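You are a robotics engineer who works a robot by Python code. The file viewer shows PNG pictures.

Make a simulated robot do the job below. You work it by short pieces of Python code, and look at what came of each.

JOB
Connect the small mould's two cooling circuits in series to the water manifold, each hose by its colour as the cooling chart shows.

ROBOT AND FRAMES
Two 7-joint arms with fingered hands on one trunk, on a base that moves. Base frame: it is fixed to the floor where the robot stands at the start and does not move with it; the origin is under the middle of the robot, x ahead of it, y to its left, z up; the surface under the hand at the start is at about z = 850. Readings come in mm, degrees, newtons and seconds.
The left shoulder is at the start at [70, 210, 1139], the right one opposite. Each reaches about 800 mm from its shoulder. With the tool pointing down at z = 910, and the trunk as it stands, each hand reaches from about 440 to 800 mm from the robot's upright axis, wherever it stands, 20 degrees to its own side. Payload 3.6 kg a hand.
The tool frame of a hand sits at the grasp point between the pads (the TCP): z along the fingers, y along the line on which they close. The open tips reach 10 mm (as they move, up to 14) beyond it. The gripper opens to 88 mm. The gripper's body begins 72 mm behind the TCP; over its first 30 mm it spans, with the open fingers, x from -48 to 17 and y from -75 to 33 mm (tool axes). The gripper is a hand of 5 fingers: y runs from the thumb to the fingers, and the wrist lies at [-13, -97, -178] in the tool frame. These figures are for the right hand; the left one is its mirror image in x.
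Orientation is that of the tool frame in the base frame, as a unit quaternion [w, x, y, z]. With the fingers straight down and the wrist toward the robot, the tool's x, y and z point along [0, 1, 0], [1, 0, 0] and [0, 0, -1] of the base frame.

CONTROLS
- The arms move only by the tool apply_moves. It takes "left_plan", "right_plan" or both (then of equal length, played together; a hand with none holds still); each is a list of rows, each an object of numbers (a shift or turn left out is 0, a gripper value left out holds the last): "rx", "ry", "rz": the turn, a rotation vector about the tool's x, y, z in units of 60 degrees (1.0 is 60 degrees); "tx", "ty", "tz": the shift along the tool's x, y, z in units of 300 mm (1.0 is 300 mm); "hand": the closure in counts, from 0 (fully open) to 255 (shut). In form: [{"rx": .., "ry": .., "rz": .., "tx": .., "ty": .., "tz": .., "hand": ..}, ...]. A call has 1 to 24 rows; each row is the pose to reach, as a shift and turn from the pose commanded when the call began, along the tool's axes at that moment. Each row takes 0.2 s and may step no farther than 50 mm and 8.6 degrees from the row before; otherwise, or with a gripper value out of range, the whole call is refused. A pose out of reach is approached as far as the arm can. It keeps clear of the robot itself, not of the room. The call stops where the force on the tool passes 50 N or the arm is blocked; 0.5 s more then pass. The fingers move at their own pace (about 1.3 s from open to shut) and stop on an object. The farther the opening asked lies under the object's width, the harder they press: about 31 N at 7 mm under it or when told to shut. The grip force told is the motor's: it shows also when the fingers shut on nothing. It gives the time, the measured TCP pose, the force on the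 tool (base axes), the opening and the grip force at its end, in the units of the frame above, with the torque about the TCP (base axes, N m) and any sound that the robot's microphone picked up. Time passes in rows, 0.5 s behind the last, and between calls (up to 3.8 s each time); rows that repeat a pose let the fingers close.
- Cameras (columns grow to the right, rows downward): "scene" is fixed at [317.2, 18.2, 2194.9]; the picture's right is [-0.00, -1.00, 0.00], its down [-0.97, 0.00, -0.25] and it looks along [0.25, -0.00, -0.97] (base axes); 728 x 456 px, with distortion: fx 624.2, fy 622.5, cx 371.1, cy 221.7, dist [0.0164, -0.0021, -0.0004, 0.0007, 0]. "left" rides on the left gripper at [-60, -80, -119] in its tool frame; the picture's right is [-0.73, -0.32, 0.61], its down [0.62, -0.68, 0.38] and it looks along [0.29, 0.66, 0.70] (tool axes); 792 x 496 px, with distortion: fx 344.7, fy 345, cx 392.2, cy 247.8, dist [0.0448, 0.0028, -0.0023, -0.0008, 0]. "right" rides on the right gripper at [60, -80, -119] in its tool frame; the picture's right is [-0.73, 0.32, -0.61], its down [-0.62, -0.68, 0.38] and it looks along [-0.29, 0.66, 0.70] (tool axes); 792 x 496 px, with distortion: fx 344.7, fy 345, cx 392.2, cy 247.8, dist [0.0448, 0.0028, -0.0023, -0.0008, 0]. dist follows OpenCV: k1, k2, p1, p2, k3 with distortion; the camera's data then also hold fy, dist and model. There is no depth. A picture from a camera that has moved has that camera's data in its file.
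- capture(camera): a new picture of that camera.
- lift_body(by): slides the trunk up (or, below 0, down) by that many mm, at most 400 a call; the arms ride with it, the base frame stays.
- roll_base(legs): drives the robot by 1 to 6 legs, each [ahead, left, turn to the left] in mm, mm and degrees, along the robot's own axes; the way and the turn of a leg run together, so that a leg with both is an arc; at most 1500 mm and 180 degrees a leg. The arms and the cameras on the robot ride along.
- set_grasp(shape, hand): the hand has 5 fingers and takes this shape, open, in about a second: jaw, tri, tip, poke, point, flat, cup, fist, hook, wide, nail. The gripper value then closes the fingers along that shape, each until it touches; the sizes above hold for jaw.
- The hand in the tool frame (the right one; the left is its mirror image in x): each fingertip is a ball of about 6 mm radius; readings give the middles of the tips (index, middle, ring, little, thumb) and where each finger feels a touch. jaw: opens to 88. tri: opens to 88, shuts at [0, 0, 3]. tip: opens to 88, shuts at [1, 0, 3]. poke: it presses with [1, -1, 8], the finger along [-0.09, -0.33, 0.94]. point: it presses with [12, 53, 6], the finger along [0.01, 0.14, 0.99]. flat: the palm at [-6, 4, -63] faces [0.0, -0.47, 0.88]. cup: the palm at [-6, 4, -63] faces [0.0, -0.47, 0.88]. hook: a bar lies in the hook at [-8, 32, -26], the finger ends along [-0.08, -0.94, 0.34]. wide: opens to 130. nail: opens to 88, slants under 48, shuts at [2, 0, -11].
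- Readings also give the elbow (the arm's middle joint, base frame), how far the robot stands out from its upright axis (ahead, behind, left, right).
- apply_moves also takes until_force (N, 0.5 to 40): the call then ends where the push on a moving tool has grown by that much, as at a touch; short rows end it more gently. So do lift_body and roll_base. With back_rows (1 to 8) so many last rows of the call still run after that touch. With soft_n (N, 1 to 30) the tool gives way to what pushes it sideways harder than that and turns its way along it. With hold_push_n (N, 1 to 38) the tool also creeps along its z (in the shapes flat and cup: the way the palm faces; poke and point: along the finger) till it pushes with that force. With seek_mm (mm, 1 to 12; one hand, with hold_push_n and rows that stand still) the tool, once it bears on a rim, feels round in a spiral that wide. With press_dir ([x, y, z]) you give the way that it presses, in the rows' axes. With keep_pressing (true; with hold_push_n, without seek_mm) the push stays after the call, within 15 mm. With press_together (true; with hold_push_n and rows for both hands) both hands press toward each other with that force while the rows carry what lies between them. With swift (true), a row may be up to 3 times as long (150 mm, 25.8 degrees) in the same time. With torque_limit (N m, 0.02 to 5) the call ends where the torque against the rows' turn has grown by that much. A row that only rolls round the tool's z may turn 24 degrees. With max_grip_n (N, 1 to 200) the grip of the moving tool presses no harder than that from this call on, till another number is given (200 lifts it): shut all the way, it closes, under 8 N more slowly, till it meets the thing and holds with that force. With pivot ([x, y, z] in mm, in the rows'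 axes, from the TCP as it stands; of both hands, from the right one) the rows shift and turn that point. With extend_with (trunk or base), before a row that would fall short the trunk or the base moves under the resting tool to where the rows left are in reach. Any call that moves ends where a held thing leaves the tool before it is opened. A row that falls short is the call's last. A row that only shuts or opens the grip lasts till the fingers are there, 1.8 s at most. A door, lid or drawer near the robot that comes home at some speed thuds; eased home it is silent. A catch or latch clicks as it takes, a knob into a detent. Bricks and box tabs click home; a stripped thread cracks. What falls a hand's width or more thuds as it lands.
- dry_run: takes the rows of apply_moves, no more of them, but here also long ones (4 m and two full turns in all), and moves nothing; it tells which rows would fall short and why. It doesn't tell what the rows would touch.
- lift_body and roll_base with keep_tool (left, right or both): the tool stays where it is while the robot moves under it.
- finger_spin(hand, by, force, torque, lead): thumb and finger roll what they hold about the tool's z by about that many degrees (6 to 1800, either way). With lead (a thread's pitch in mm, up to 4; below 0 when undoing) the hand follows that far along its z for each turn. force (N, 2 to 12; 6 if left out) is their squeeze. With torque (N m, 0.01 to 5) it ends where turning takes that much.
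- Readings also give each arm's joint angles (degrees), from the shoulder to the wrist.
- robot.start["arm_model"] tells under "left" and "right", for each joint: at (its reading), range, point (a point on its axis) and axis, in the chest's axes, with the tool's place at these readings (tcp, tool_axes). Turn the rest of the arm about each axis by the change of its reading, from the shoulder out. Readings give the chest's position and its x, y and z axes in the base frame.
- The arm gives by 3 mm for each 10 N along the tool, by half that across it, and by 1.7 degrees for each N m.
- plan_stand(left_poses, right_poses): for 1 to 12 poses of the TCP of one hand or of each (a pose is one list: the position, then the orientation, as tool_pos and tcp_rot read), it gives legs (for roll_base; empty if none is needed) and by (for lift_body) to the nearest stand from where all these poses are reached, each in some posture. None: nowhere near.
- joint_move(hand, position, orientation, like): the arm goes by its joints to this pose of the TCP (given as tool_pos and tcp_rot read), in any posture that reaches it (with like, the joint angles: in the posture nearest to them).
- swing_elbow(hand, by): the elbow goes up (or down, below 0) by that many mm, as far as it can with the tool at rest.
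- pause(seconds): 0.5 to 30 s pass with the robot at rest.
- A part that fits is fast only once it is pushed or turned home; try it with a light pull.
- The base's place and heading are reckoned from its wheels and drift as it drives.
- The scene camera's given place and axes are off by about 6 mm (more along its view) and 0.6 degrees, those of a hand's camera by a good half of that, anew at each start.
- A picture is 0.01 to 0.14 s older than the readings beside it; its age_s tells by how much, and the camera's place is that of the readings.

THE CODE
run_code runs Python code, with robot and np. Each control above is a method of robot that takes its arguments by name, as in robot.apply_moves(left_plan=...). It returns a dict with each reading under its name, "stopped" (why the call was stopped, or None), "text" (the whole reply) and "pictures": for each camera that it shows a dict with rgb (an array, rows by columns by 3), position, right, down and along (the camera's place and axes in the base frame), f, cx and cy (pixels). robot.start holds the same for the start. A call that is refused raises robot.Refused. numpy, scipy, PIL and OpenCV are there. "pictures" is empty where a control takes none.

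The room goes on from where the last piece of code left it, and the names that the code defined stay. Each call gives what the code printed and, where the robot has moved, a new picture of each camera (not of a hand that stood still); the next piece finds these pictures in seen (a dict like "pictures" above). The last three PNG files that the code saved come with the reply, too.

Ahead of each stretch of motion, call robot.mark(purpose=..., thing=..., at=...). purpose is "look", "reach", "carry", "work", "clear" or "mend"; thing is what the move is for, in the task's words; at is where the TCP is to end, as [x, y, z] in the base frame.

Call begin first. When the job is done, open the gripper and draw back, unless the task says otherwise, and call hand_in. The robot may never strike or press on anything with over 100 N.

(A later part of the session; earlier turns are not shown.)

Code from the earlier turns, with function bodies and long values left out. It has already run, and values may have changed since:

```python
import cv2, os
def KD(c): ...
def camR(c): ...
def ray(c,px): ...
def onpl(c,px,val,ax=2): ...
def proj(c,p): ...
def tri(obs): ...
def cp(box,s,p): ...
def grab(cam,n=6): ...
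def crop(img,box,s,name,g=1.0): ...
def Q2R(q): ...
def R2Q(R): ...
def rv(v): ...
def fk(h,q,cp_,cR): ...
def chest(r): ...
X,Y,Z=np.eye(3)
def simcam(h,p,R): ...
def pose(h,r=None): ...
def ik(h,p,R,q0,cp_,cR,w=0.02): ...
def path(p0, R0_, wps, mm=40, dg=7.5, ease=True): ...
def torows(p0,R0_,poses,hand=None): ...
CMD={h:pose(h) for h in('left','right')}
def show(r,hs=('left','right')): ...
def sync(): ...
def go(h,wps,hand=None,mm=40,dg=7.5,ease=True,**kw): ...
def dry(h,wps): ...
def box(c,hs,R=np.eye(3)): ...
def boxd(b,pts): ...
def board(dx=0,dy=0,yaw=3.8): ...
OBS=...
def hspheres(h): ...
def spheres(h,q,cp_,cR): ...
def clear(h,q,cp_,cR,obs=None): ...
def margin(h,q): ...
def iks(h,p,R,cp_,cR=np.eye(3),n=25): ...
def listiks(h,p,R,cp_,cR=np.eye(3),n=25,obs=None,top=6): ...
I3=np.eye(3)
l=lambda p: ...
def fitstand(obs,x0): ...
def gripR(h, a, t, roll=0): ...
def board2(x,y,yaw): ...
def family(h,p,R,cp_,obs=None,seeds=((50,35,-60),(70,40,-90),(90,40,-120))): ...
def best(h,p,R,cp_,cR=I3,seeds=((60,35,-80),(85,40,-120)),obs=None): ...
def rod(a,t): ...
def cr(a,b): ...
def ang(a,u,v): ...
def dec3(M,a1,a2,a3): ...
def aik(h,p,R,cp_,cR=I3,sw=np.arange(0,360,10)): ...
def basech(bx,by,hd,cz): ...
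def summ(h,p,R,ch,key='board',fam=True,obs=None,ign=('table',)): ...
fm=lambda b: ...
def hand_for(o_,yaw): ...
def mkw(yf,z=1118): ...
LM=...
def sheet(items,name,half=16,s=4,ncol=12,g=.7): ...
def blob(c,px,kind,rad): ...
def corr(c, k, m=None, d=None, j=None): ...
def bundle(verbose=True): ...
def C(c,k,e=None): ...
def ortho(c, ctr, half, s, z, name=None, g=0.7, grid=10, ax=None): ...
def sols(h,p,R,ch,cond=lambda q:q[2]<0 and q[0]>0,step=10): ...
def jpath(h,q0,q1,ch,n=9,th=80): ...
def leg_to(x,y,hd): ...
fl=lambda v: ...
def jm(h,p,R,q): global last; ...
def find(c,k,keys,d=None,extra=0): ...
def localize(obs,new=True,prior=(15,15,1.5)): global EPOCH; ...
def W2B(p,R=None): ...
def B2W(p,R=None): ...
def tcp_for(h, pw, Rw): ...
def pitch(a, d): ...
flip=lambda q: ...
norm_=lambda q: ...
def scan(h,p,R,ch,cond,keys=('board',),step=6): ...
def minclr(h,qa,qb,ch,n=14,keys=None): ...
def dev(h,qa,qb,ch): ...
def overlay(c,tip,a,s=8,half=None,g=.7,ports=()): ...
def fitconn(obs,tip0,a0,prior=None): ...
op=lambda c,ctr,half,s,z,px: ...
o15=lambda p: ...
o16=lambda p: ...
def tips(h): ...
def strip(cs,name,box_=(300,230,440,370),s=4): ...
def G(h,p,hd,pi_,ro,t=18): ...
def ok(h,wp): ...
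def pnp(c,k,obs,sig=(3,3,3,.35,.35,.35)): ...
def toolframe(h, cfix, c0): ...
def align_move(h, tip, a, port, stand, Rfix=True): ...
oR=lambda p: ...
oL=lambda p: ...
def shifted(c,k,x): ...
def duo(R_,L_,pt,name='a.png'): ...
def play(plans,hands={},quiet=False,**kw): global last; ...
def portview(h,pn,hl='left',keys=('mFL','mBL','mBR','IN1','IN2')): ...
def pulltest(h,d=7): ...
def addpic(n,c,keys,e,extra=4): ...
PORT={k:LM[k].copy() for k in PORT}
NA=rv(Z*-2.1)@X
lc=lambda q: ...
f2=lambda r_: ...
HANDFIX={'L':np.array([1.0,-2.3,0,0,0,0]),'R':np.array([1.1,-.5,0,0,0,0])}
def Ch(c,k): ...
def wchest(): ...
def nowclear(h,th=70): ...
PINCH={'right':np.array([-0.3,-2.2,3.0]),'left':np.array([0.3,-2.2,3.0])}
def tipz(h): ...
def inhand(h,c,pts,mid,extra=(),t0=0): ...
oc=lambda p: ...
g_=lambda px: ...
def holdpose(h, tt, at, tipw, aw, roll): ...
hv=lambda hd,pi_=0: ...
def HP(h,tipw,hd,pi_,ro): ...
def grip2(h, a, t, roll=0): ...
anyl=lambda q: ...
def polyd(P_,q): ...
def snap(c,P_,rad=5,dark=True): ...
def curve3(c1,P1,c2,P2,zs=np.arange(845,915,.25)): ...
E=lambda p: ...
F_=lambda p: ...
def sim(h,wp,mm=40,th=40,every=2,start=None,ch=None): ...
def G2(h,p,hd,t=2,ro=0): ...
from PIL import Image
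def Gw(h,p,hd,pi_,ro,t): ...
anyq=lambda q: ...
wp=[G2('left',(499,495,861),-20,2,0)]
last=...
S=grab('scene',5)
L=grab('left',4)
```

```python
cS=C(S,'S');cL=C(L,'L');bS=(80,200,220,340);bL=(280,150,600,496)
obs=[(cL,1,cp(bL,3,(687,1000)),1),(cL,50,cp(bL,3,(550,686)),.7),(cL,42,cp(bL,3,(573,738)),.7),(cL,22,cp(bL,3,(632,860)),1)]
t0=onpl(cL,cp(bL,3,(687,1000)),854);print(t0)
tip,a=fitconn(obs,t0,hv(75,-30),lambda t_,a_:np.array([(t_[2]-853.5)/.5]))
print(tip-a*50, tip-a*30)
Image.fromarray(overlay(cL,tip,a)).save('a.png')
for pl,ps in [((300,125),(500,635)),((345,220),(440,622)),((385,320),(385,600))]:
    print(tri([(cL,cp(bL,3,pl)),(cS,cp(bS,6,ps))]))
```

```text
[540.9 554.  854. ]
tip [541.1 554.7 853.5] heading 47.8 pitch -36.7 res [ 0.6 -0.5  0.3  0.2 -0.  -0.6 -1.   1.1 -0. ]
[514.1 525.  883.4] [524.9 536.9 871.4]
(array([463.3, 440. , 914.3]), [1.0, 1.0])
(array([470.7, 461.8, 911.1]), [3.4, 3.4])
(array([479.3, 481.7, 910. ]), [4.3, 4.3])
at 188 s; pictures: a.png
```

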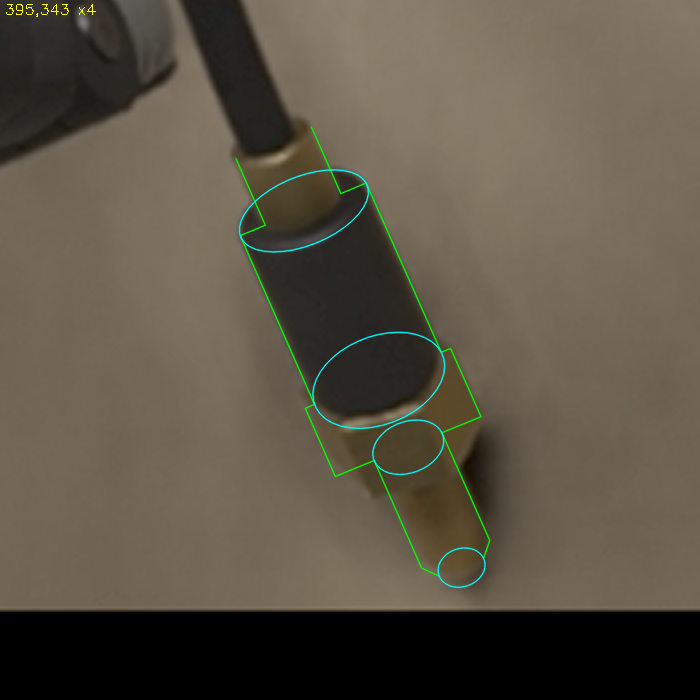

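```python
ch=wchest();pc=tip-a*30
nrm=lambda q:q[2]<0 and q[0]>0 and q[5]<0 and q[6]>0
flp=lambda q:q[2]<0 and q[0]>0 and q[5]>0
def G2w(h,p,hd,pi_,ro,t):
    R=grip2(h,hv(hd,pi_),t,ro);return np.array(p,float)-R@PINCH[h],R
for ro in(0,20,35,50):
    for nm,cd in(('norm',nrm),('flip',flp)):
        r=scan('left',*Gw('left',pc,48,-37,ro,14),ch,cd,('board',),4);print('G1 pick',ro,nm,f2(r),r and {k:v for k,v in r[4].items() if v[0]<50})
for t_ in(30,45):
  for ro in(0,20,40):
    r=scan('left',*G2w('left',pc,48,-37,ro,t_),ch,lc,('board',),4);print('G2 pick',t_,ro,f2(r),r and {k:v for k,v in r[4].items() if v[0]<50})
    r=scan('left',*G2w('left',PORT['IN2']-NA*20,-2,0,ro,t_),ch,lc,('board',),4);print('G2 plug',t_,ro,f2(r),r and {k:v for k,v in r[4].items() if v[0]<50})
```

```text
G1 pick 0 norm --- None
G1 pick 0 flip --- None
G1 pick 20 norm --- None
G1 pick 20 flip --- None
G1 pick 35 norm m4 c15 [45, 40, -72, 35, 98, -77, 138] {'table': (25, 'hand'), 'board': (15, 'hand')}
G1 pick 35 flip m4 c15 [45, 40, -72, 35, -82, 77, -42] {'table': (26, 'hand'), 'board': (15, 'hand')}
G1 pick 50 norm m18 c4 [38, 49, -70, 47, 110, -63, 138] {'table': (16, 'hand'), 'board': (4, 'hand')}
G1 pick 50 flip m18 c4 [38, 49, -70, 47, -70, 63, -42] {'table': (16, 'hand'), 'board': (4, 'hand')}
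G2 pick 30 0 m20 c24 [41, 57, -87, 62, 144, -25, -77] {'table': (39, 'hand'), 'board': (24, 'cam')}
G2 plug 30 0 m16 c46 [48, 41, -82, 40, 148, -39, -141] {'mould': (8, 'hand'), 'board': (46, 'fore')}
G2 pick 30 20 m33 c61 [58, 49, -107, 53, 131, -37, -64] {'table': (30, 'hand')}
G2 plug 30 20 m24 c100 [69, 40, -123, 57, 139, -15, -115] {'mould': (8, 'hand')}
G2 pick 30 40 m26 c77 [60, 35, -112, 36, 123, -55, -63] {'table': (17, 'hand')}
G2 plug 30 40 m26 c104 [69, 35, -121, 61, 67, -27, -51] {'mould': (8, 'hand'), 'table': (42, 'hand')}
G2 pick 45 0 m59 c-1 [40, 61, -88, 75, 87, -6, -29] {'table': (42, 'hand'), 'board': (-1, 'cam')}
G2 plug 45 0 m13 c61 [64, 40, -134, 49, -125, -36, 158] {'mould': (19, 'hand')}
G2 pick 45 20 m53 c30 [48, 56, -91, 70, 88, -28, -38] {'table': (33, 'hand'), 'board': (30, 'cam')}
G2 plug 45 20 m26 c73 [65, 44, -121, 63, -128, -5, 139] {'mould': (19, 'hand')}
G2 pick 45 40 m36 c60 [55, 47, -97, 61, 89, -45, -47] {'table': (22, 'hand')}
G2 plug 45 40 m23 c82 [68, 40, -124, 69, 24, -19, -19] {'mould': (19, 'hand'), 'table': (39, 'hand')}
at 188 s; pictures: none, as the robot has not moved
```

```python
def G2b(h,p,hd,pi_,ro,t,back=0):
    p,R=G2w(h,p,hd,pi_,ro,t);return W2B(p-R[:,2]*back,R)
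p0,R0=CMD['left']
hov=G2b('left',pc,45,-30,22,30,72)
wp=[(p0+[8,3,22],rv(Z*12)@R0),hov]
print(hov[0]);sim('left',wp,th=60,mm=20)
if ok('left',wp):
    robot.mark(purpose='reach',thing='black hose, second coupling',at=fl(hov[0]))
    go('left',wp,mm=15,quiet=True);show(last,['left']);nowclear('left')
```

```text
[535.1 519.  942.3]
[  59.   53. -102.   61.  137.  -56. -118.] 0 {}
[  63.   57. -104.   69.  136.  -47. -103.] 0 {}
[  68.   58. -111.   72.  130.  -39.  -84.] 0 {}
[  74.   56. -119.   74.  122.  -34.  -61.] 0 {}
[  79.   53. -127.   74.  117.  -31.  -43.] 0 {}
t 190.4 stopped: None base [5.3, 230.4, -7.9] chest [12.3, 227.1, 1401.0]
  left [534.7, 518.9, 943.3] F [-0.1, 0.3, 0.1] T [0.03, -0.02, -0.02] w 33.3 g 0.2 q [78.2, 54.2, -124.1, 74.7, 113.7, -32.0, -41.9] el [329.6, 633.1, 1346.7]
  | left joints allow a turn about the tool's z of: [50.0, -10.0]
  clearance {'mould': (62, 'hand')}
at 190 s; pictures: scene, left
```

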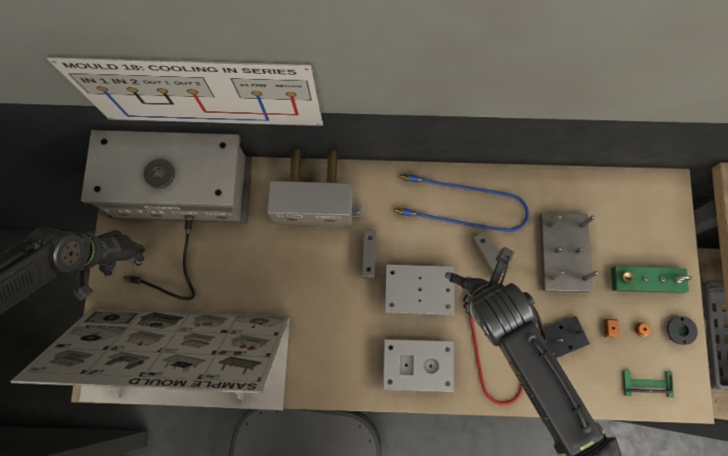

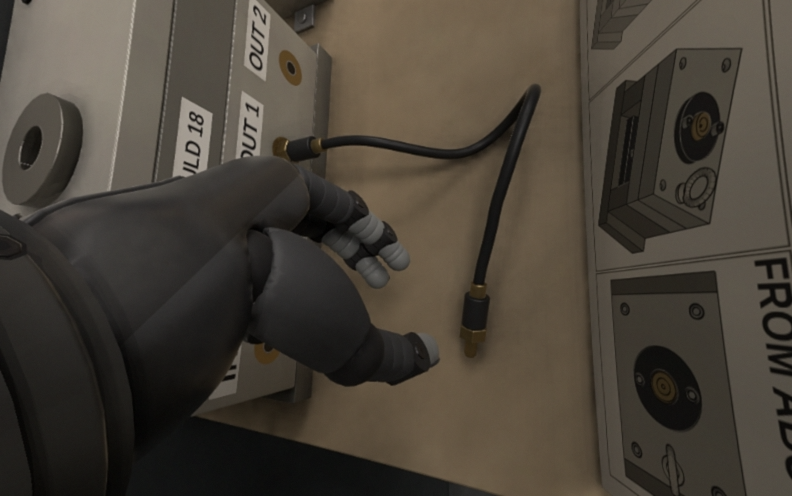

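```python
S=grab('scene',5);L=grab('left',4)
bS=(110,205,210,305);bL=(430,265,530,365)
a_=cv2.resize((255*(S['rgb'][bS[1]:bS[3],bS[0]:bS[2]]/255.)**.7).astype(np.uint8),None,fx=7,fy=7,interpolation=cv2.INTER_CUBIC)
b_=cv2.resize((255*(L['rgb'][bL[1]:bL[3],bL[0]:bL[2]]/255.)**.6).astype(np.uint8),None,fx=7,fy=7,interpolation=cv2.INTER_CUBIC)
Image.fromarray(np.hstack([a_,b_])).save('a.png')
```

```text
at 190 s; pictures: a.png
```

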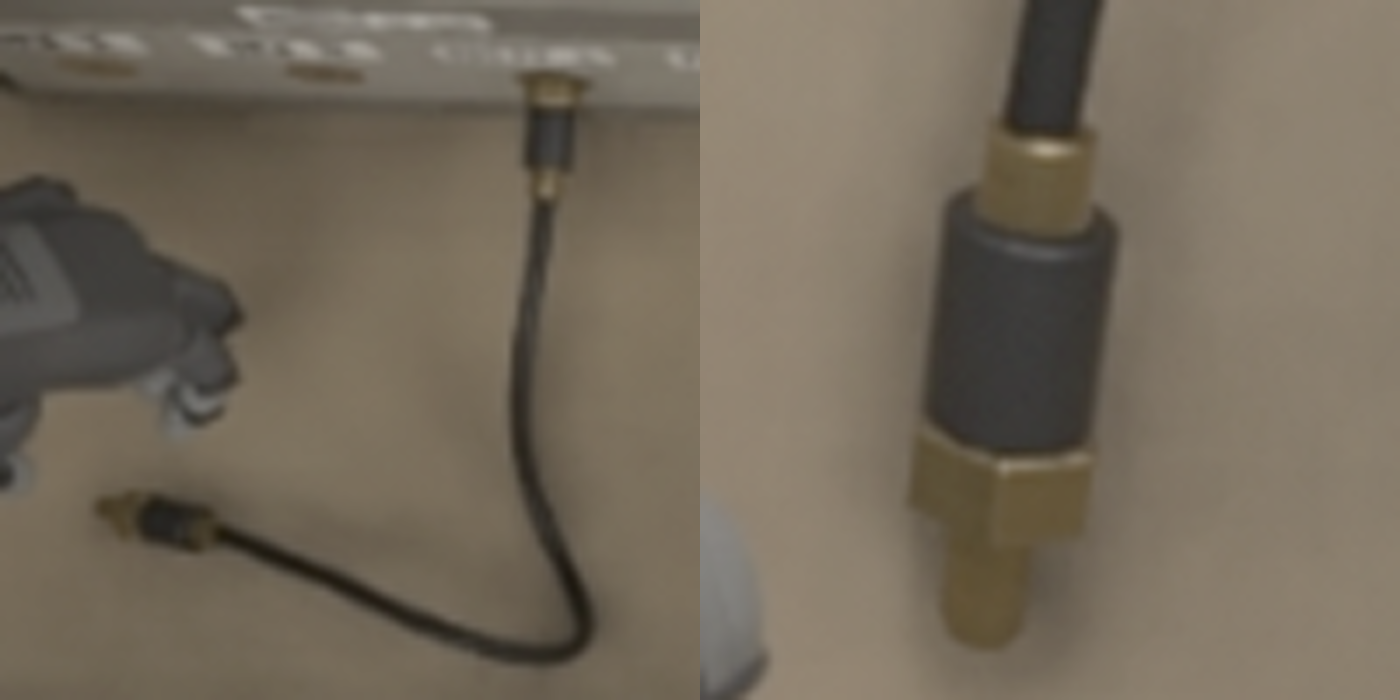

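```python
cS=C(S,'S');cL=C(L,'L')
l_=lambda x,y:cp(bL,7,(x-700,y));s_=lambda x,y:cp(bS,7,(x,y))
obs=[(cL,0.5,l_(981,632),.7),(cL,50,l_(1041,132),.5),(cL,42,l_(1031,212),.5),(cL,18,l_(1001,470),.7),(cS,0,s_(98,506),.5),(cS,32,s_(168,521),.5),(cS,50,s_(214,531),.5)]
tip,a=fitconn(obs,np.array([520,555,856.]),hv(75,-20));print(tip-a*30,tip-a*50)
Image.fromarray(np.hstack([overlay(cL,tip,a),overlay(cS,tip,a)])).save('a.png')
# tube shape: match points along the hose in both views
pl=np.array([(481,280),(486,245),(495,205),(508,165),(523,125),(534,95),(531,90),(515,118),(495,138),(470,152),(440,155),(400,147),(360,140),(325,143)],float)
ps=np.array([s_(*p) for p in[(220,532),(280,555),(340,583),(400,614),(460,640),(520,656),(565,655),(586,630),(578,590),(555,540),(530,480),(519,410),(523,340),(533,270),(543,205)]])
psd=np.array([np.interp(np.linspace(0,len(ps)-1,300),range(len(ps)),ps[:,i]) for i in(0,1)]).T
for i,p in enumerate(pl):
    j0=int(max(0,i/len(pl)*300-60));j1=int(min(300,i/len(pl)*300+80))
    rs=[tri([(cL,p),(cS,q)]) for q in psd[j0:j1]];k=int(np.argmin([r[1][0] for r in rs]));print(rs[k])
```

```text
tip [533.4 551.9 852.5] heading 74.9 pitch -22.2 res [ 0.6  0.1  0.1 -0.4  0.1  1.1  0.4 -1.7 -1.4 -1.7  0.4 -0.8 -0.3 -0.7]
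[526.2 525.  863.8] [521.3 507.2 871.4]
(array([520.3, 505.1, 868.7]), [0.1, 0.1])
(array([513.1, 486.4, 883.7]), [0.0, 0.0])
(array([504.8, 467.3, 896.1]), [0.0, 0.0])
(array([496.1, 448.7, 902.4]), [0.0, 0.0])
(array([487.4, 430.4, 905.8]), [0.0, 0.0])
(array([481.4, 414.8, 904.1]), [0.0, 0.0])
(array([482.2, 418.3, 914.7]), [0.1, 0.1])
(array([496.1, 397.7, 855.6]), [0.1, 0.1])
(array([510.4, 404.7, 848.2]), [0.1, 0.1])
(array([527.3, 412.5, 851.3]), [0.2, 0.2])
(array([545.5, 416.1, 864.2]), [0.0, 0.0])
(array([567.5, 413.4, 883.1]), [0.0, 0.0])
(array([591.5, 408.5, 895.9]), [0.1, 0.1])
(array([616.6, 406. , 899.9]), [1.4, 1.4])
at 190 s; pictures: a.png
```

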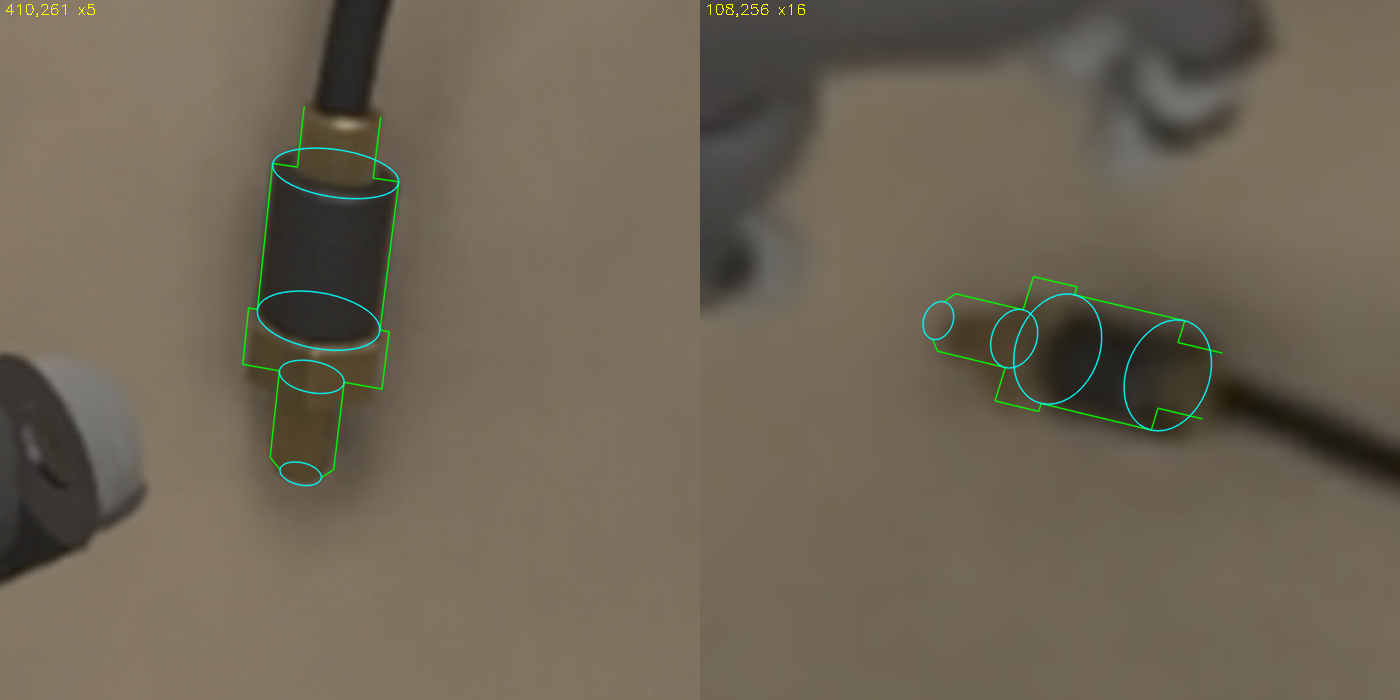

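```python
pc=tip-a*32
pre=G2b('left',pc,75,-22,10,35,20);gp=G2b('left',pc,75,-22,10,35,0)
car=[G2b('left',pc+[5,-2,22],68,-18,12,35),G2b('left',(560,505,899),35,-8,14,35),G2b('left',PORT['IN2']-NA*62,-2,0,14,35),G2b('left',PORT['IN2']-NA*20,-2,0,14,35)]
sim('left',[pre,gp]+car,th=50,mm=20)
print(ok('left',[pre,gp]+car))
```

```text
[  79.   54. -126.   76.  111.  -28.  -36.] 0 {}
[  77.   54. -129.   81.   73.  -19.   11.] 0 {}
[  61.   57. -111.   85.   35.  -29.   48.] 0 {'board': (42, 'cam')}
[  54.   55. -106.   81.   24.  -31.   59.] 0 {'board': (23, 'cam')}
[  60.   56. -111.   85.   25.  -31.   47.] 0 {'board': (27, 'cam')}
[  64.   55. -115.   84.   23.  -26.   38.] 0 {'board': (25, 'cam')}
[  67.   53. -121.   83.   21.  -20.   29.] 0 {'board': (27, 'cam')}
[  68.   52. -123.   80.   16.  -11.   23.] 0 {'board': (31, 'cam')}
[  68.   50. -124.   75.   10.   -0.   17.] 0 {'board': (42, 'cam')}
[  69.   46. -125.   66.    7.    9.   14.] 0 {'mould': (40, 'hand')}
[  69.   41. -127.   57.    8.   15.   18.] 0 {'mould': (11, 'hand')}
True
at 190 s; pictures: scene
```

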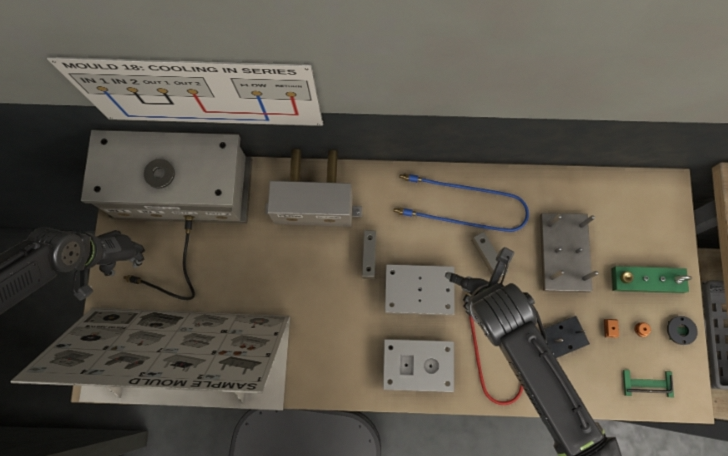

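```python
robot.mark(purpose='reach',thing='black hose, second coupling',at=fl(gp[0]))
go('left',[pre],hand=168,mm=15,dg=6,quiet=True);show(last,['left']);nowclear('left');tips('left')
L2=grab('left',4);c2=C(L2,'L')
Image.fromarray(np.hstack([overlay(c2,tip,a),overlay(Ch(L2,'L'),tip,a)])).save('a.png')
```

```text
t 192.6 stopped: None base [5.3, 230.4, -7.9] chest [11.4, 227.3, 1401.2]
  left [521.6, 517.1, 887.4] F [-0.7, 0.1, -0.7] T [0.03, 0.02, -0.04] w 30.7 g 0.1 q [54.7, 57.5, -103.7, 86.4, 24.5, -33.8, 58.2] el [290.3, 646.7, 1285.7]
  | left joints allow a turn about the tool's z of: [20.0, -60.0]
  clearance {'table': (54, 'hand'), 'board': (32, 'cam')}
  tips [-6.7, 20.7, 2.5] [7.6, 21.6, 3.2] [-0.4, -22.1, 2.3] touch None w 30.7 g 0.1
at 193 s; pictures: scene, left, a.png
```

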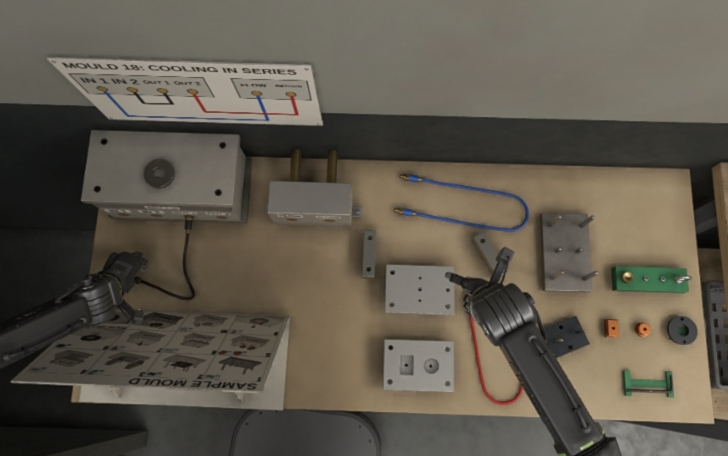

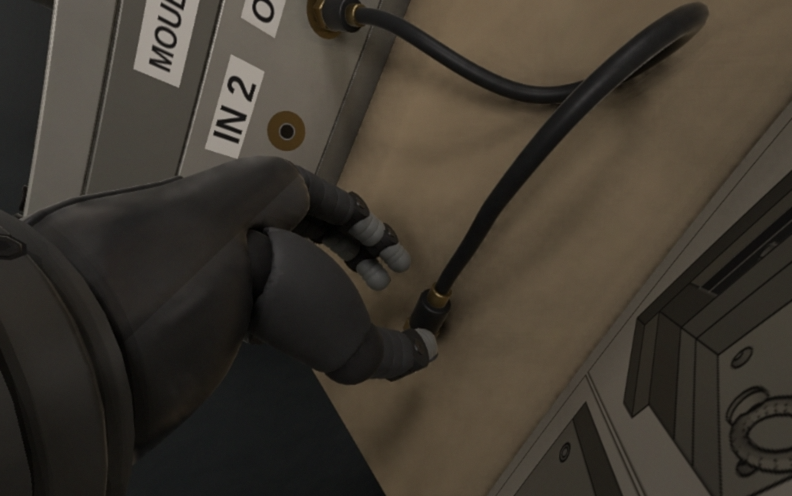

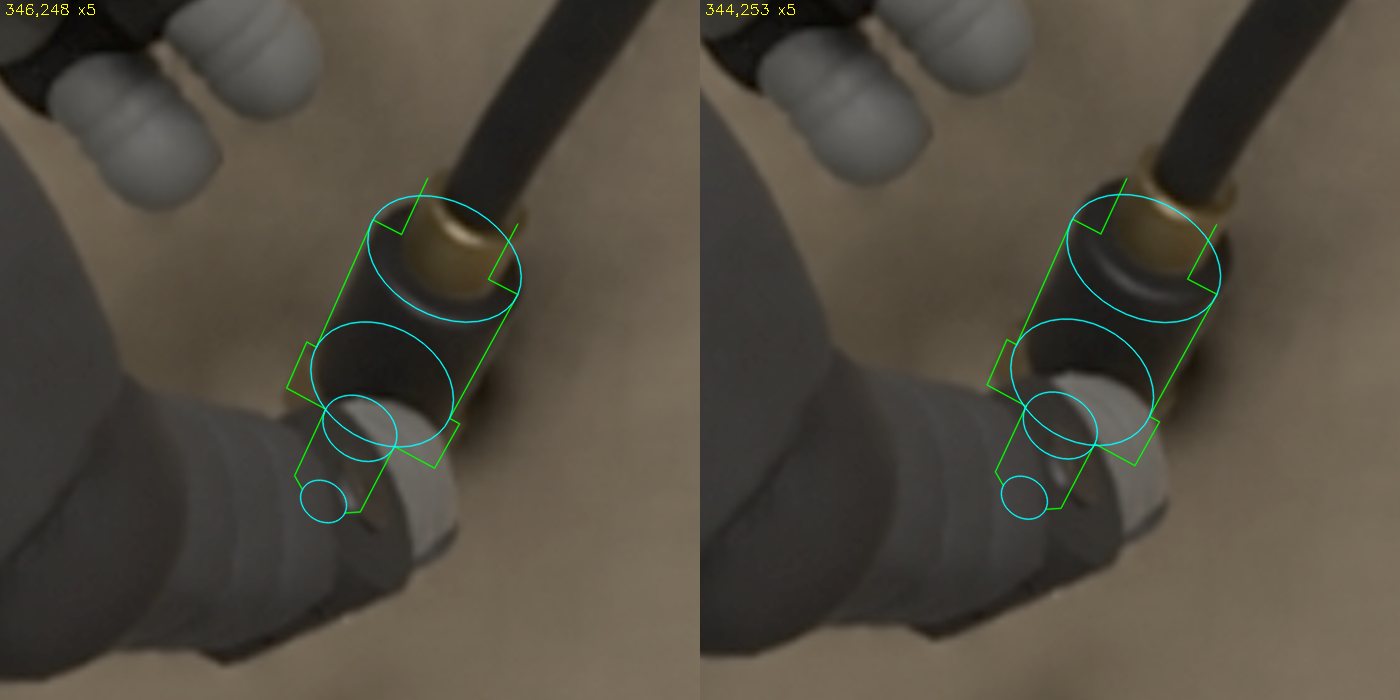

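```python
o2=lambda x,y:(346+x/5,248+y/5)
obs2=obs+[(c2,50,np.array(o2(479,198)),.4),(c2,42,np.array(o2(452,259)),.4),(c2,18,np.array(o2(384,404)),1.5)]
tip,a=fitconn(obs2,tip,a);pc=tip-a*32;print(pc)
pw,Rw=B2W(*pose('left'))
def viaCh(h,c,P):
    k=h[0].upper();c1=C(c,k);c2_=Ch(c,k);o,d=ray(c2_,proj(c1,P));return o+d*np.linalg.norm(P-c1['position'])/np.linalg.norm(d)
pch=viaCh('left',L2,pc);print('tool C',Rw.T@(pc-pw),'tool Ch',Rw.T@(pch-pw),'axis',(Rw.T@a).round(3).tolist(),HANDFIX['L'])
T=np.array(last['left_fingertips'])[[0,1,4]]
im=np.ascontiguousarray(cv2.resize((255*(L2['rgb'][230:400,330:500]/255.)**.6).astype(np.uint8),None,fx=5,fy=5,interpolation=cv2.INTER_CUBIC))
for cc,col in((C(L2,'L'),(255,0,0)),(Ch(L2,'L'),(0,255,0))):
    for t in T:
        P=pw+Rw@t;px=(proj(cc,P)-[330,230]+.5)*5-.5;r=6*cc['f']/((P-cc['position'])@cc['along'])*5
        cv2.circle(im,tuple(int(v) for v in px),int(r),col,1,cv2.LINE_AA)
Image.fromarray(im).save('a.png')
```

```text
tip [533.5 552.  851.4] heading 75.1 pitch -21.9 res [ 1.   0.2  0.4  0.   0.5  1.4  0.8 -1.6 -1.1 -1.6  0.8 -0.8  0.2 -0.7  0.2  0.9 -0.4 -1.6 -1.   0.1]
[525.9 523.3 863.3]
tool C [ 1.1  0.6 25.2] tool Ch [-1.1  1.9 24.9] axis [0.818, -0.007, 0.575] [ 1.  -2.3  0.   0.   0.   0. ]
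at 193 s; pictures: a.png
```

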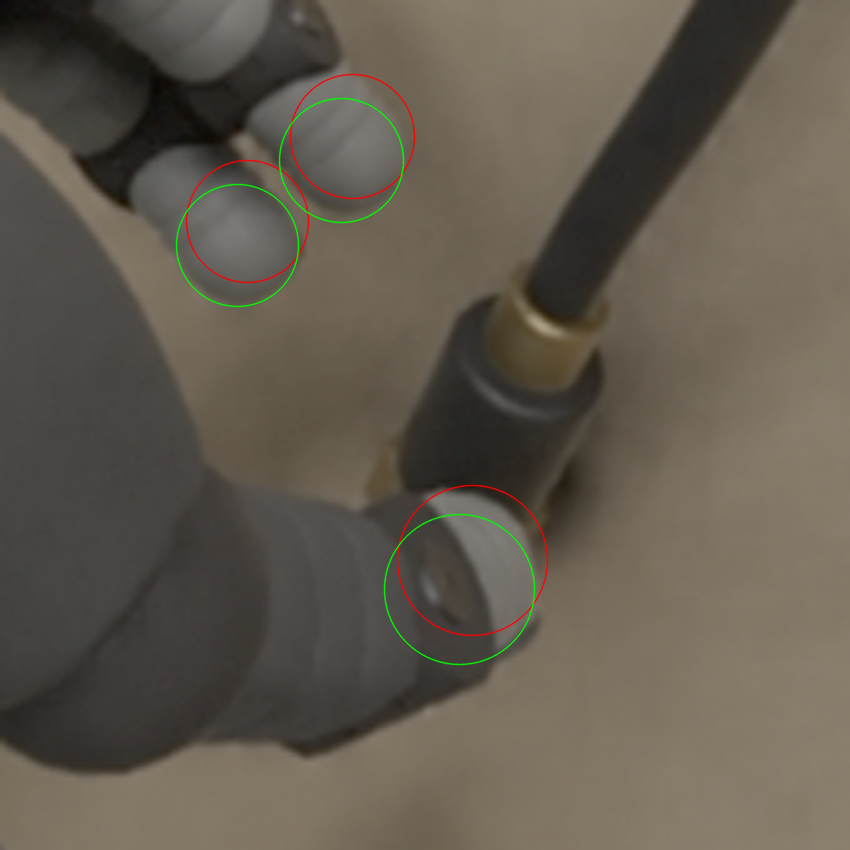

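```python
p,R=pose('left');Rc=CMD['left'][1]
tg=CMD['left'][0]+R@np.array([-.6,1.6,21.5])
go('left',[(tg,Rc)],mm=8,quiet=True);tipz('left')
La=grab('left',2)
play({'left':[CMD['left']]*3},{'left':255},quiet=True,max_grip_n=12);tips('left');tipz('left')
Lb=grab('left',3)
strip([La,Lb],'a.png',(330,220,480,370),5)
```

```text
tip heights [859.  861.3 867.2] F [0.7, -0.7, 0.4]
  tips [-7.2, 9.4, 3.1] [6.4, 9.6, 3.6] [-0.9, -12.5, 2.0] touch [[-5.3, 7.1, -1.5], [5.7, 7.1, 4.4], None, None, [0.7, -9.1, 0.9]] w 11.2 g 8.2
  tip heights [860.3 862.8 866.1] F [0.1, 0.3, 0.5]
at 196 s; pictures: scene, left, a.png
```

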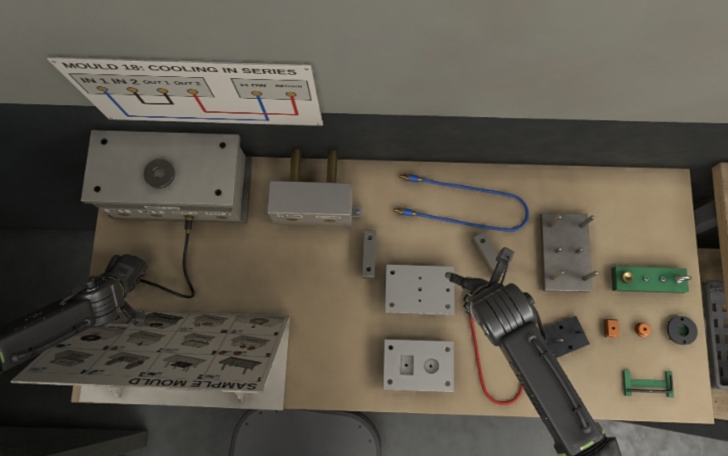

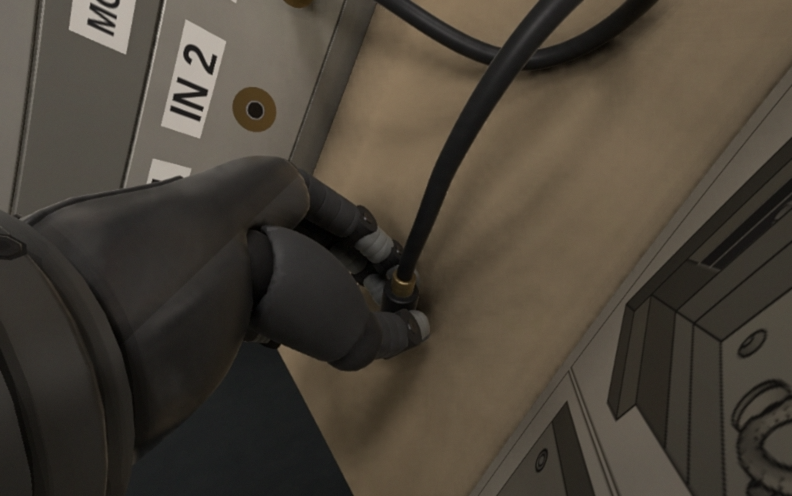

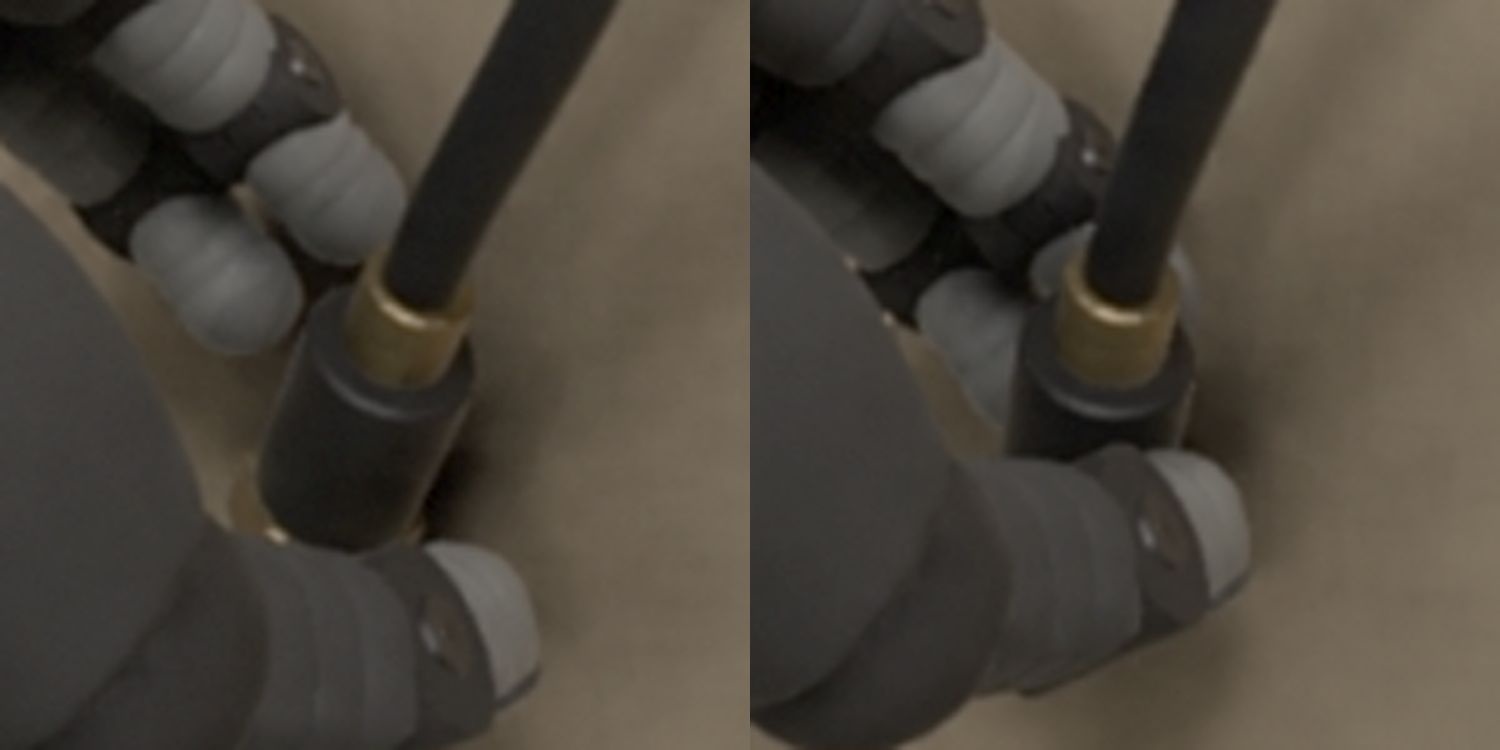

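```python
robot.mark(purpose='carry',thing='black hose, second coupling',at=fl(car[2][0]))
p0,R0=CMD['left']
go('left',[(p0+[2,-2,22],R0)],mm=5,quiet=True);tips('left');show(last,['left'])
Lc=grab('left',3);strip([Lb,Lc],'a.png',(330,220,480,370),5)
```

```text
tips [-7.7, 7.5, 2.9] [6.4, 9.6, 3.6] [-0.9, -12.5, 2.0] touch [[-6.1, 6.5, -0.7], [6.4, 6.2, 3.7], None, None, [0.4, -8.5, 1.4]] w 8.8 g 7.9
t 197.4 stopped: None base [5.3, 230.4, -7.9] chest [11.4, 227.3, 1401.2]
  left [522.7, 520.7, 888.7] F [0.3, -0.4, 0.2] T [0.0, 0.0, -0.02] w 8.8 g 7.9 q [54.3, 57.8, -102.9, 86.1, 25.0, -33.5, 57.1] el [287.1, 646.3, 1286.0]
  | left_touch: [[-6.1, 6.5, -0.7], [6.4, 6.2, 3.7], -, -, [0.4, -8.5, 1.4]]
  | left joints allow a turn about the tool's z of: [20.0, -60.0]
at 197 s; pictures: scene, left, a.png
```

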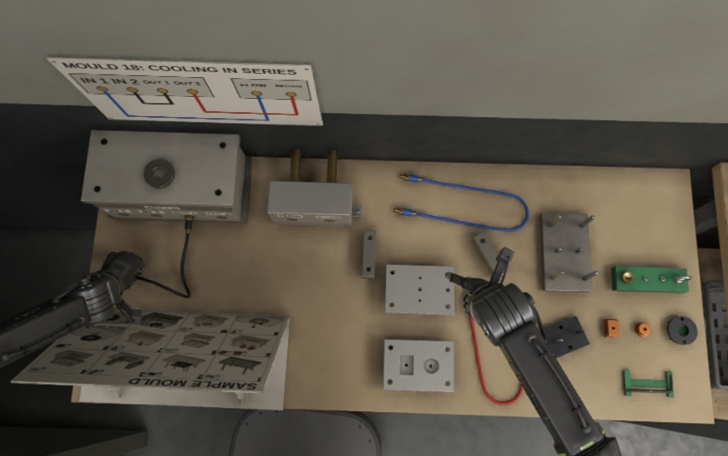

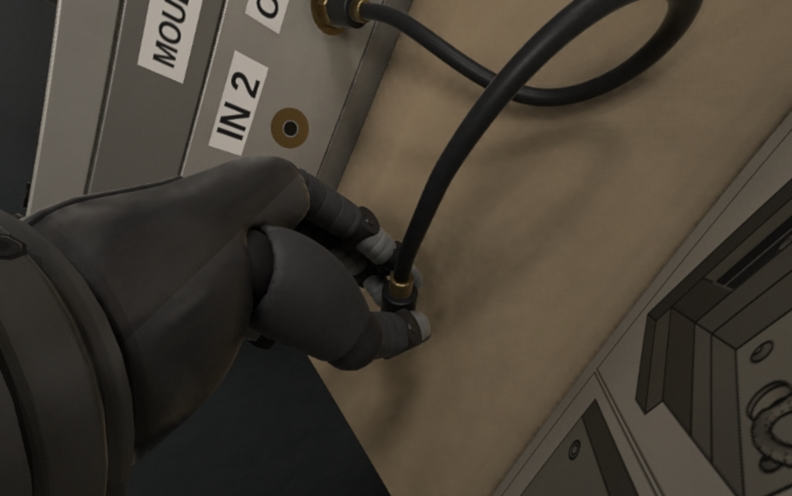

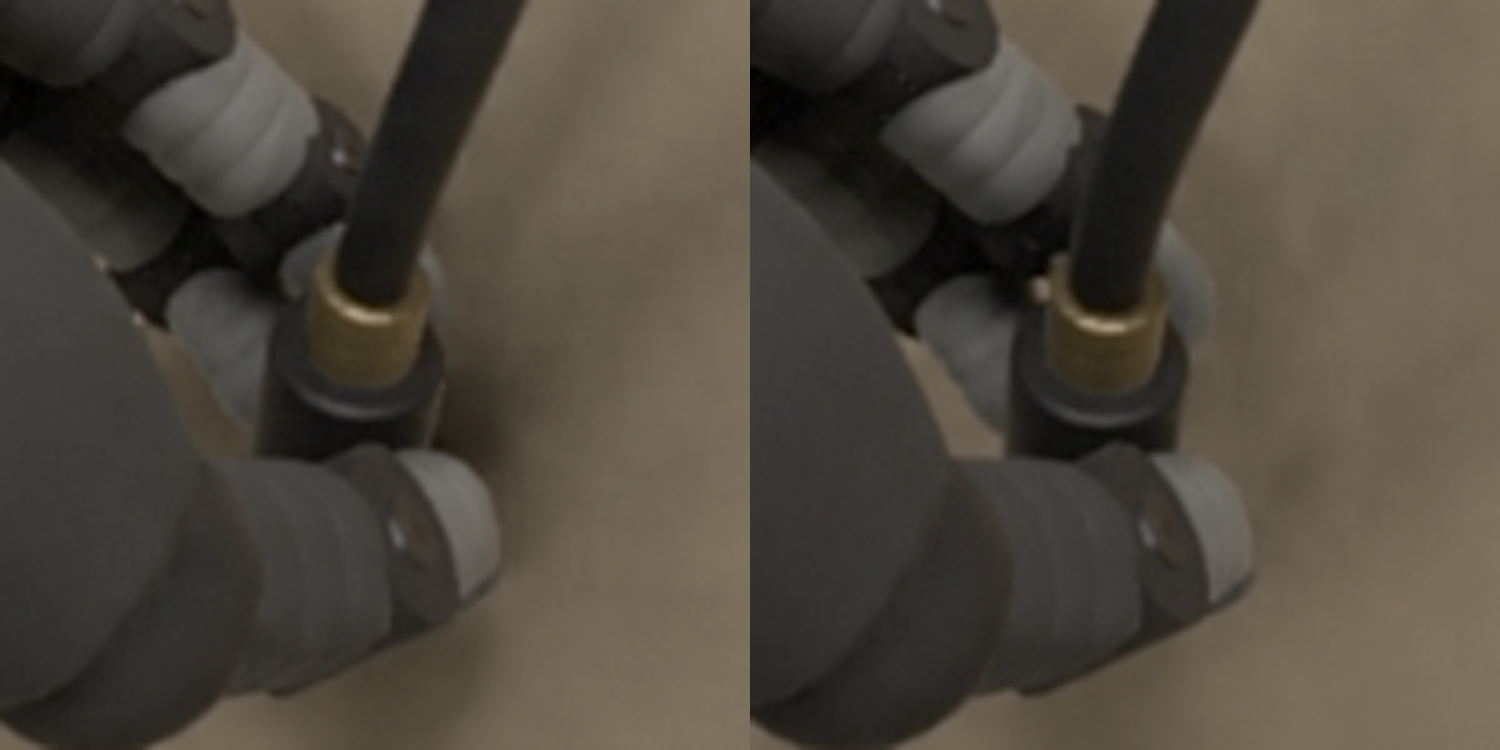

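```python
sp=lambda x,y,b=(330,220),s=5:((x%750+.5)/s-.5+b[0],(y+.5)/s-.5+b[1])
def fit_hand(h,c,pts,mid,t0,sgn,extra=(),smid=None):
    # coupling in the tool frame from the hand camera; mid: where the axis passes between the tips
    cc=Ch(c,h[0].upper());pw,Rw=B2W(*pose(h));a0=Rw@np.array([sgn*np.cos(np.radians(t0)),0,np.sin(np.radians(t0))]);m=pw+Rw@np.array(mid,float)
    def prior(t_,a_):
        d=(m-t_)-a_*((m-t_)@a_);return np.r_[Rw.T@d/1.2,(Rw.T@a_)[1]/.15]
    tip,a=fitconn([(cc,s,np.array(px),sg) for s,px,sg in pts]+list(extra),m+a0*32,a0,prior)
    tt,at=Rw.T@(tip-pw),Rw.T@a;print('in tool: tip',tt,'axis',at.round(3).tolist(),'t',np.degrees(np.arctan2(at[2],abs(at[0]))).round(1),'s at pinch',((tip-m)@a).round(1));return tip,a,tt,at
tip,a,tt_,at_=fit_hand('left',Lc,[(50,sp(1108,284),.3),(42,sp(1099,361),.3)],(0,-1,1.5),45,1)
Image.fromarray(overlay(Ch(Lc,'L'),tip,a)).save('a.png')
```

```text
tip [527.7 549.8 874.6] heading 89.0 pitch -24.8 res [-0.1  0.2  0.1 -0.2 -0.4 -0.2  0.5 -1.4]
in tool: tip [24.3 -7.6 21.4] axis [0.74, -0.212, 0.638] t 40.8 s at pinch 32.1
at 197 s; pictures: a.png
```

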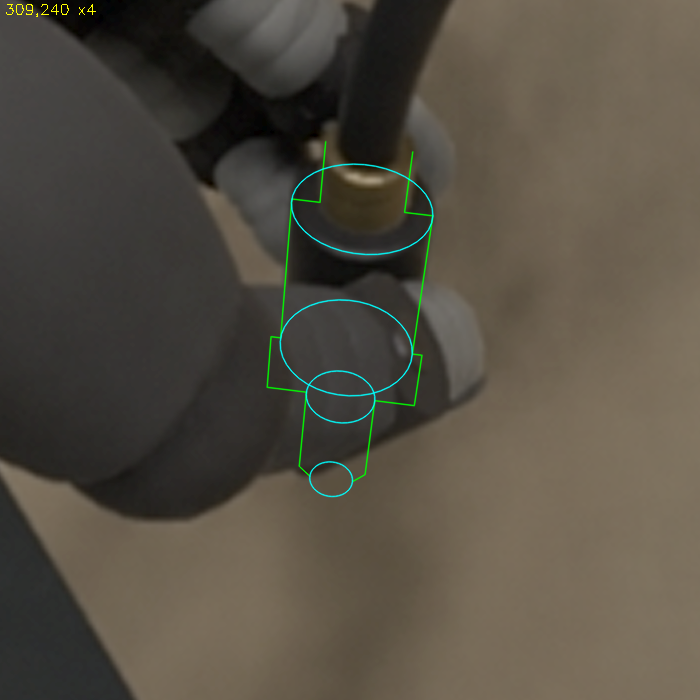

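```python
print(OBS['mould'])
Rr=grab('right',1);g=Rr['rgb'].astype(int)
CAMT={'right':(np.array([60,-80,-119.]),np.array([[-.73,.32,-.61],[-.62,-.68,.38],[-.29,.66,.70]]).T),'left':(np.array([-60,-80,-119.]),np.array([[-.73,-.32,.61],[.62,-.68,.38],[.29,.66,.70]]).T)}
for h in CAMT:
    u,_,vt=np.linalg.svd(CAMT[h][1]);CAMT[h]=(CAMT[h][0],u@vt)
def lookpose(h,cpos,tgt,px,spin):
    d=np.array(tgt,float)-cpos;d/=np.linalg.norm(d);v=np.array([(px[0]-392)/345,(px[1]-248)/345,1]);v/=np.linalg.norm(v);vt=CAMT[h][1]@v
    c=np.cross(vt,d);R=rv(d*spin)@rv(c/np.linalg.norm(c)*np.degrees(np.arctan2(np.linalg.norm(c),vt@d)))
    return cpos-R@CAMT[h][0],R
```

```text
(array([733., 440., 927.]), array([ 75., 150.,  77.]), array([[ 1.,  0.,  0.],
       [-0.,  1.,  0.],
       [ 0.,  0.,  1.]]))
at 197 s; pictures: none, as the robot has not moved
```

```python
ch=wchest()
def HP2w(h,tt,at,tipw,aw,roll):
    t=np.degrees(np.arctan2(at[2],abs(at[0])));R=grip2(h,aw,t,roll);aw=np.array(aw)/np.linalg.norm(aw);c=np.cross(R@at,aw);n=np.linalg.norm(c)
    if n>1e-9:R=rv(c/n*np.degrees(np.arcsin(n)))@R
    return np.array(tipw)-R@tt,R
at_=np.array([.70,-.14,.70]);at_/=np.linalg.norm(at_);tt_=np.array([0,-1,1.5])+at_*32
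pl,Rl=HP2w('left',tt_,at_,PORT['IN2']-NA*3,NA,10)
rl=scan('left',pl,Rl,ch,lambda q:q[2]<0 and q[0]>0 and abs(q[4])<100,('board',),4);print(f2(rl),rl[4])
CL,rL,_=spheres('left',rl[3],*ch)
occ=np.array([(33,28,-33,10),(21,33,-25,10),(8,22,-12,9),(8,35,-35,10),(-7,22,-12,9),(6.4,9.6,3.6,6),(31,10,-45,9),(21,12,-35,9)],float)
occw=pl+occ[:,:3]@Rl.T;print(occw.round(0))
tgt=PORT['IN2']-NA*10
OB2=dict(OBS);OB2['hoseA']=(np.array([560,410,885.]),np.array([95,25,40.]),I3)
res=[];q0=np.array(last['right_joint angles'])
for cx in(540,580,615):
  for cy in(250,290):
    for cz in(975,1010,1050):
      cpos=np.array([cx,cy,cz],float);d=(cpos-tgt)/np.linalg.norm(cpos-tgt)
      vis=min(np.linalg.norm((o-tgt)-d*max(0,(o-tgt)@d))-r for o,r in zip(occw,occ[:,3]))
      if vis<6: continue
      for px in[(200,130),(200,300),(330,100)]:
        for spin in range(0,360,20):
            p,R=lookpose('right',cpos,tgt,px,spin);s=hspheres('right');Cc=np.vstack([p+s[:,:3]@R.T,p+np.array([[0,25,0],[0,-25,0]])@R.T]);rr=np.r_[s[:,3],10,10]
            m=min((boxd(b,Cc)-rr).min() for b in OB2.values())
            if m<18: continue
            for q in sols('right',p,R,ch,lambda q:q[2]<0 and q[0]>0 and q[5]<0,20):
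                Cr,rr2,_=spheres('right',q,*ch);ml=(np.linalg.norm(Cr[:,None]-CL[None],axis=2)-rr2[:,None]-rL[None]).min();mc=min(v[0] for v in clear('right',q,*ch).values())
                if margin('right',q)>10 and mc>18 and ml>25: res.append((np.abs(q-q0).max(),round(vis),round(m),mc,round(ml),(cx,cy,cz),px,spin,q.round(0),p,R))
res.sort(key=lambda r:r[0]);print(len(res))
seen_=set()
for r in res:
    if r[5] in seen_: continue
    seen_.add(r[5]);print(r[:10])
```

```text
m21 c67 [65, 44, -126, 55, 31, 26, -17] {'mould': (36, 'hand'), 'mani': (197, 'hand'), 'table': (59, 'hand'), 'wall': (204, 'hand'), 'board': (67, 'cam'), 'panel': (197, 'upper'), 'pins': (776, 'hand'), 'green': (915, 'hand')}
[[616. 440. 941.]
 [612. 438. 926.]
 [614. 452. 910.]
 [596. 439. 924.]
 [604. 456. 899.]
 [626. 464. 900.]
 [609. 458. 951.]
 [609. 458. 937.]]
43
(np.float64(75.34765333622727), 6, 56, 39, 61, (540, 250, 1010), (200, 130), 20, array([ 39.,  -7., -70.,  45., 135., -32., 116.]), array([ 538.4,  404.8, 1024.2]))
(np.float64(75.72614116024403), 13, 49, 76, 79, (580, 250, 1050), (200, 130), 0, array([ 52.,  -7., -86.,  38., 135., -42., 108.]), array([ 530. ,  393.6, 1017.7]))
at 197 s; pictures: none, as the robot has not moved
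```

```python
def HP2(h,tipw,hd,pi_,ro): return W2B(*HP2w(h,tt_,at_,tipw,hv(hd,pi_),ro))
wp=[HP2('left',(560,552,892),62,-18,12),HP2('left',(600,520,899),30,-8,12),HP2('left',PORT['IN2']-NA*25,-2.1,0,10)]
sim('left',wp,th=50,mm=15);print(ok('left',wp))
p,R=B2W(*wp[-1]);cam=dict(C(Lc,'L'));cam['position']=p+R@CAMT['left'][0];cam['right'],cam['down'],cam['along']=(R@CAMT['left'][1]).T
print(cam['position'],{k:proj(cam,LM[k]).round(0).tolist() for k in('IN1','IN2','OUT1','OUT2','FLOW','RET')})
```

```text
[  55.   57. -104.   85.   25.  -33.   55.] 0 {'board': (33, 'cam')}
[  56.   58. -106.   86.   18.  -31.   48.] 0 {'board': (23, 'cam')}
[  58.   58. -108.   86.   11.  -26.   42.] 0 {'board': (16, 'cam')}
[  58.   57. -109.   84.    4.  -19.   36.] 0 {'board': (14, 'cam')}
[  58.   56. -110.   81.   -3.  -11.   30.] 0 {'board': (19, 'cam')}
[  52.   55. -101.   74.  -11.    2.   23.] 0 {'board': (27, 'cam')}
[ 48.  52. -94.  65. -15.  17.  12.] 0 {'board': (35, 'fore')}
True
[488.2 568.3 957.4] {'IN1': [484.0, 535.0], 'IN2': [396.0, 387.0], 'OUT1': [345.0, 303.0], 'OUT2': [311.0, 247.0], 'FLOW': [266.0, 175.0], 'RET': [250.0, 149.0]}
at 197 s; pictures: scene
```

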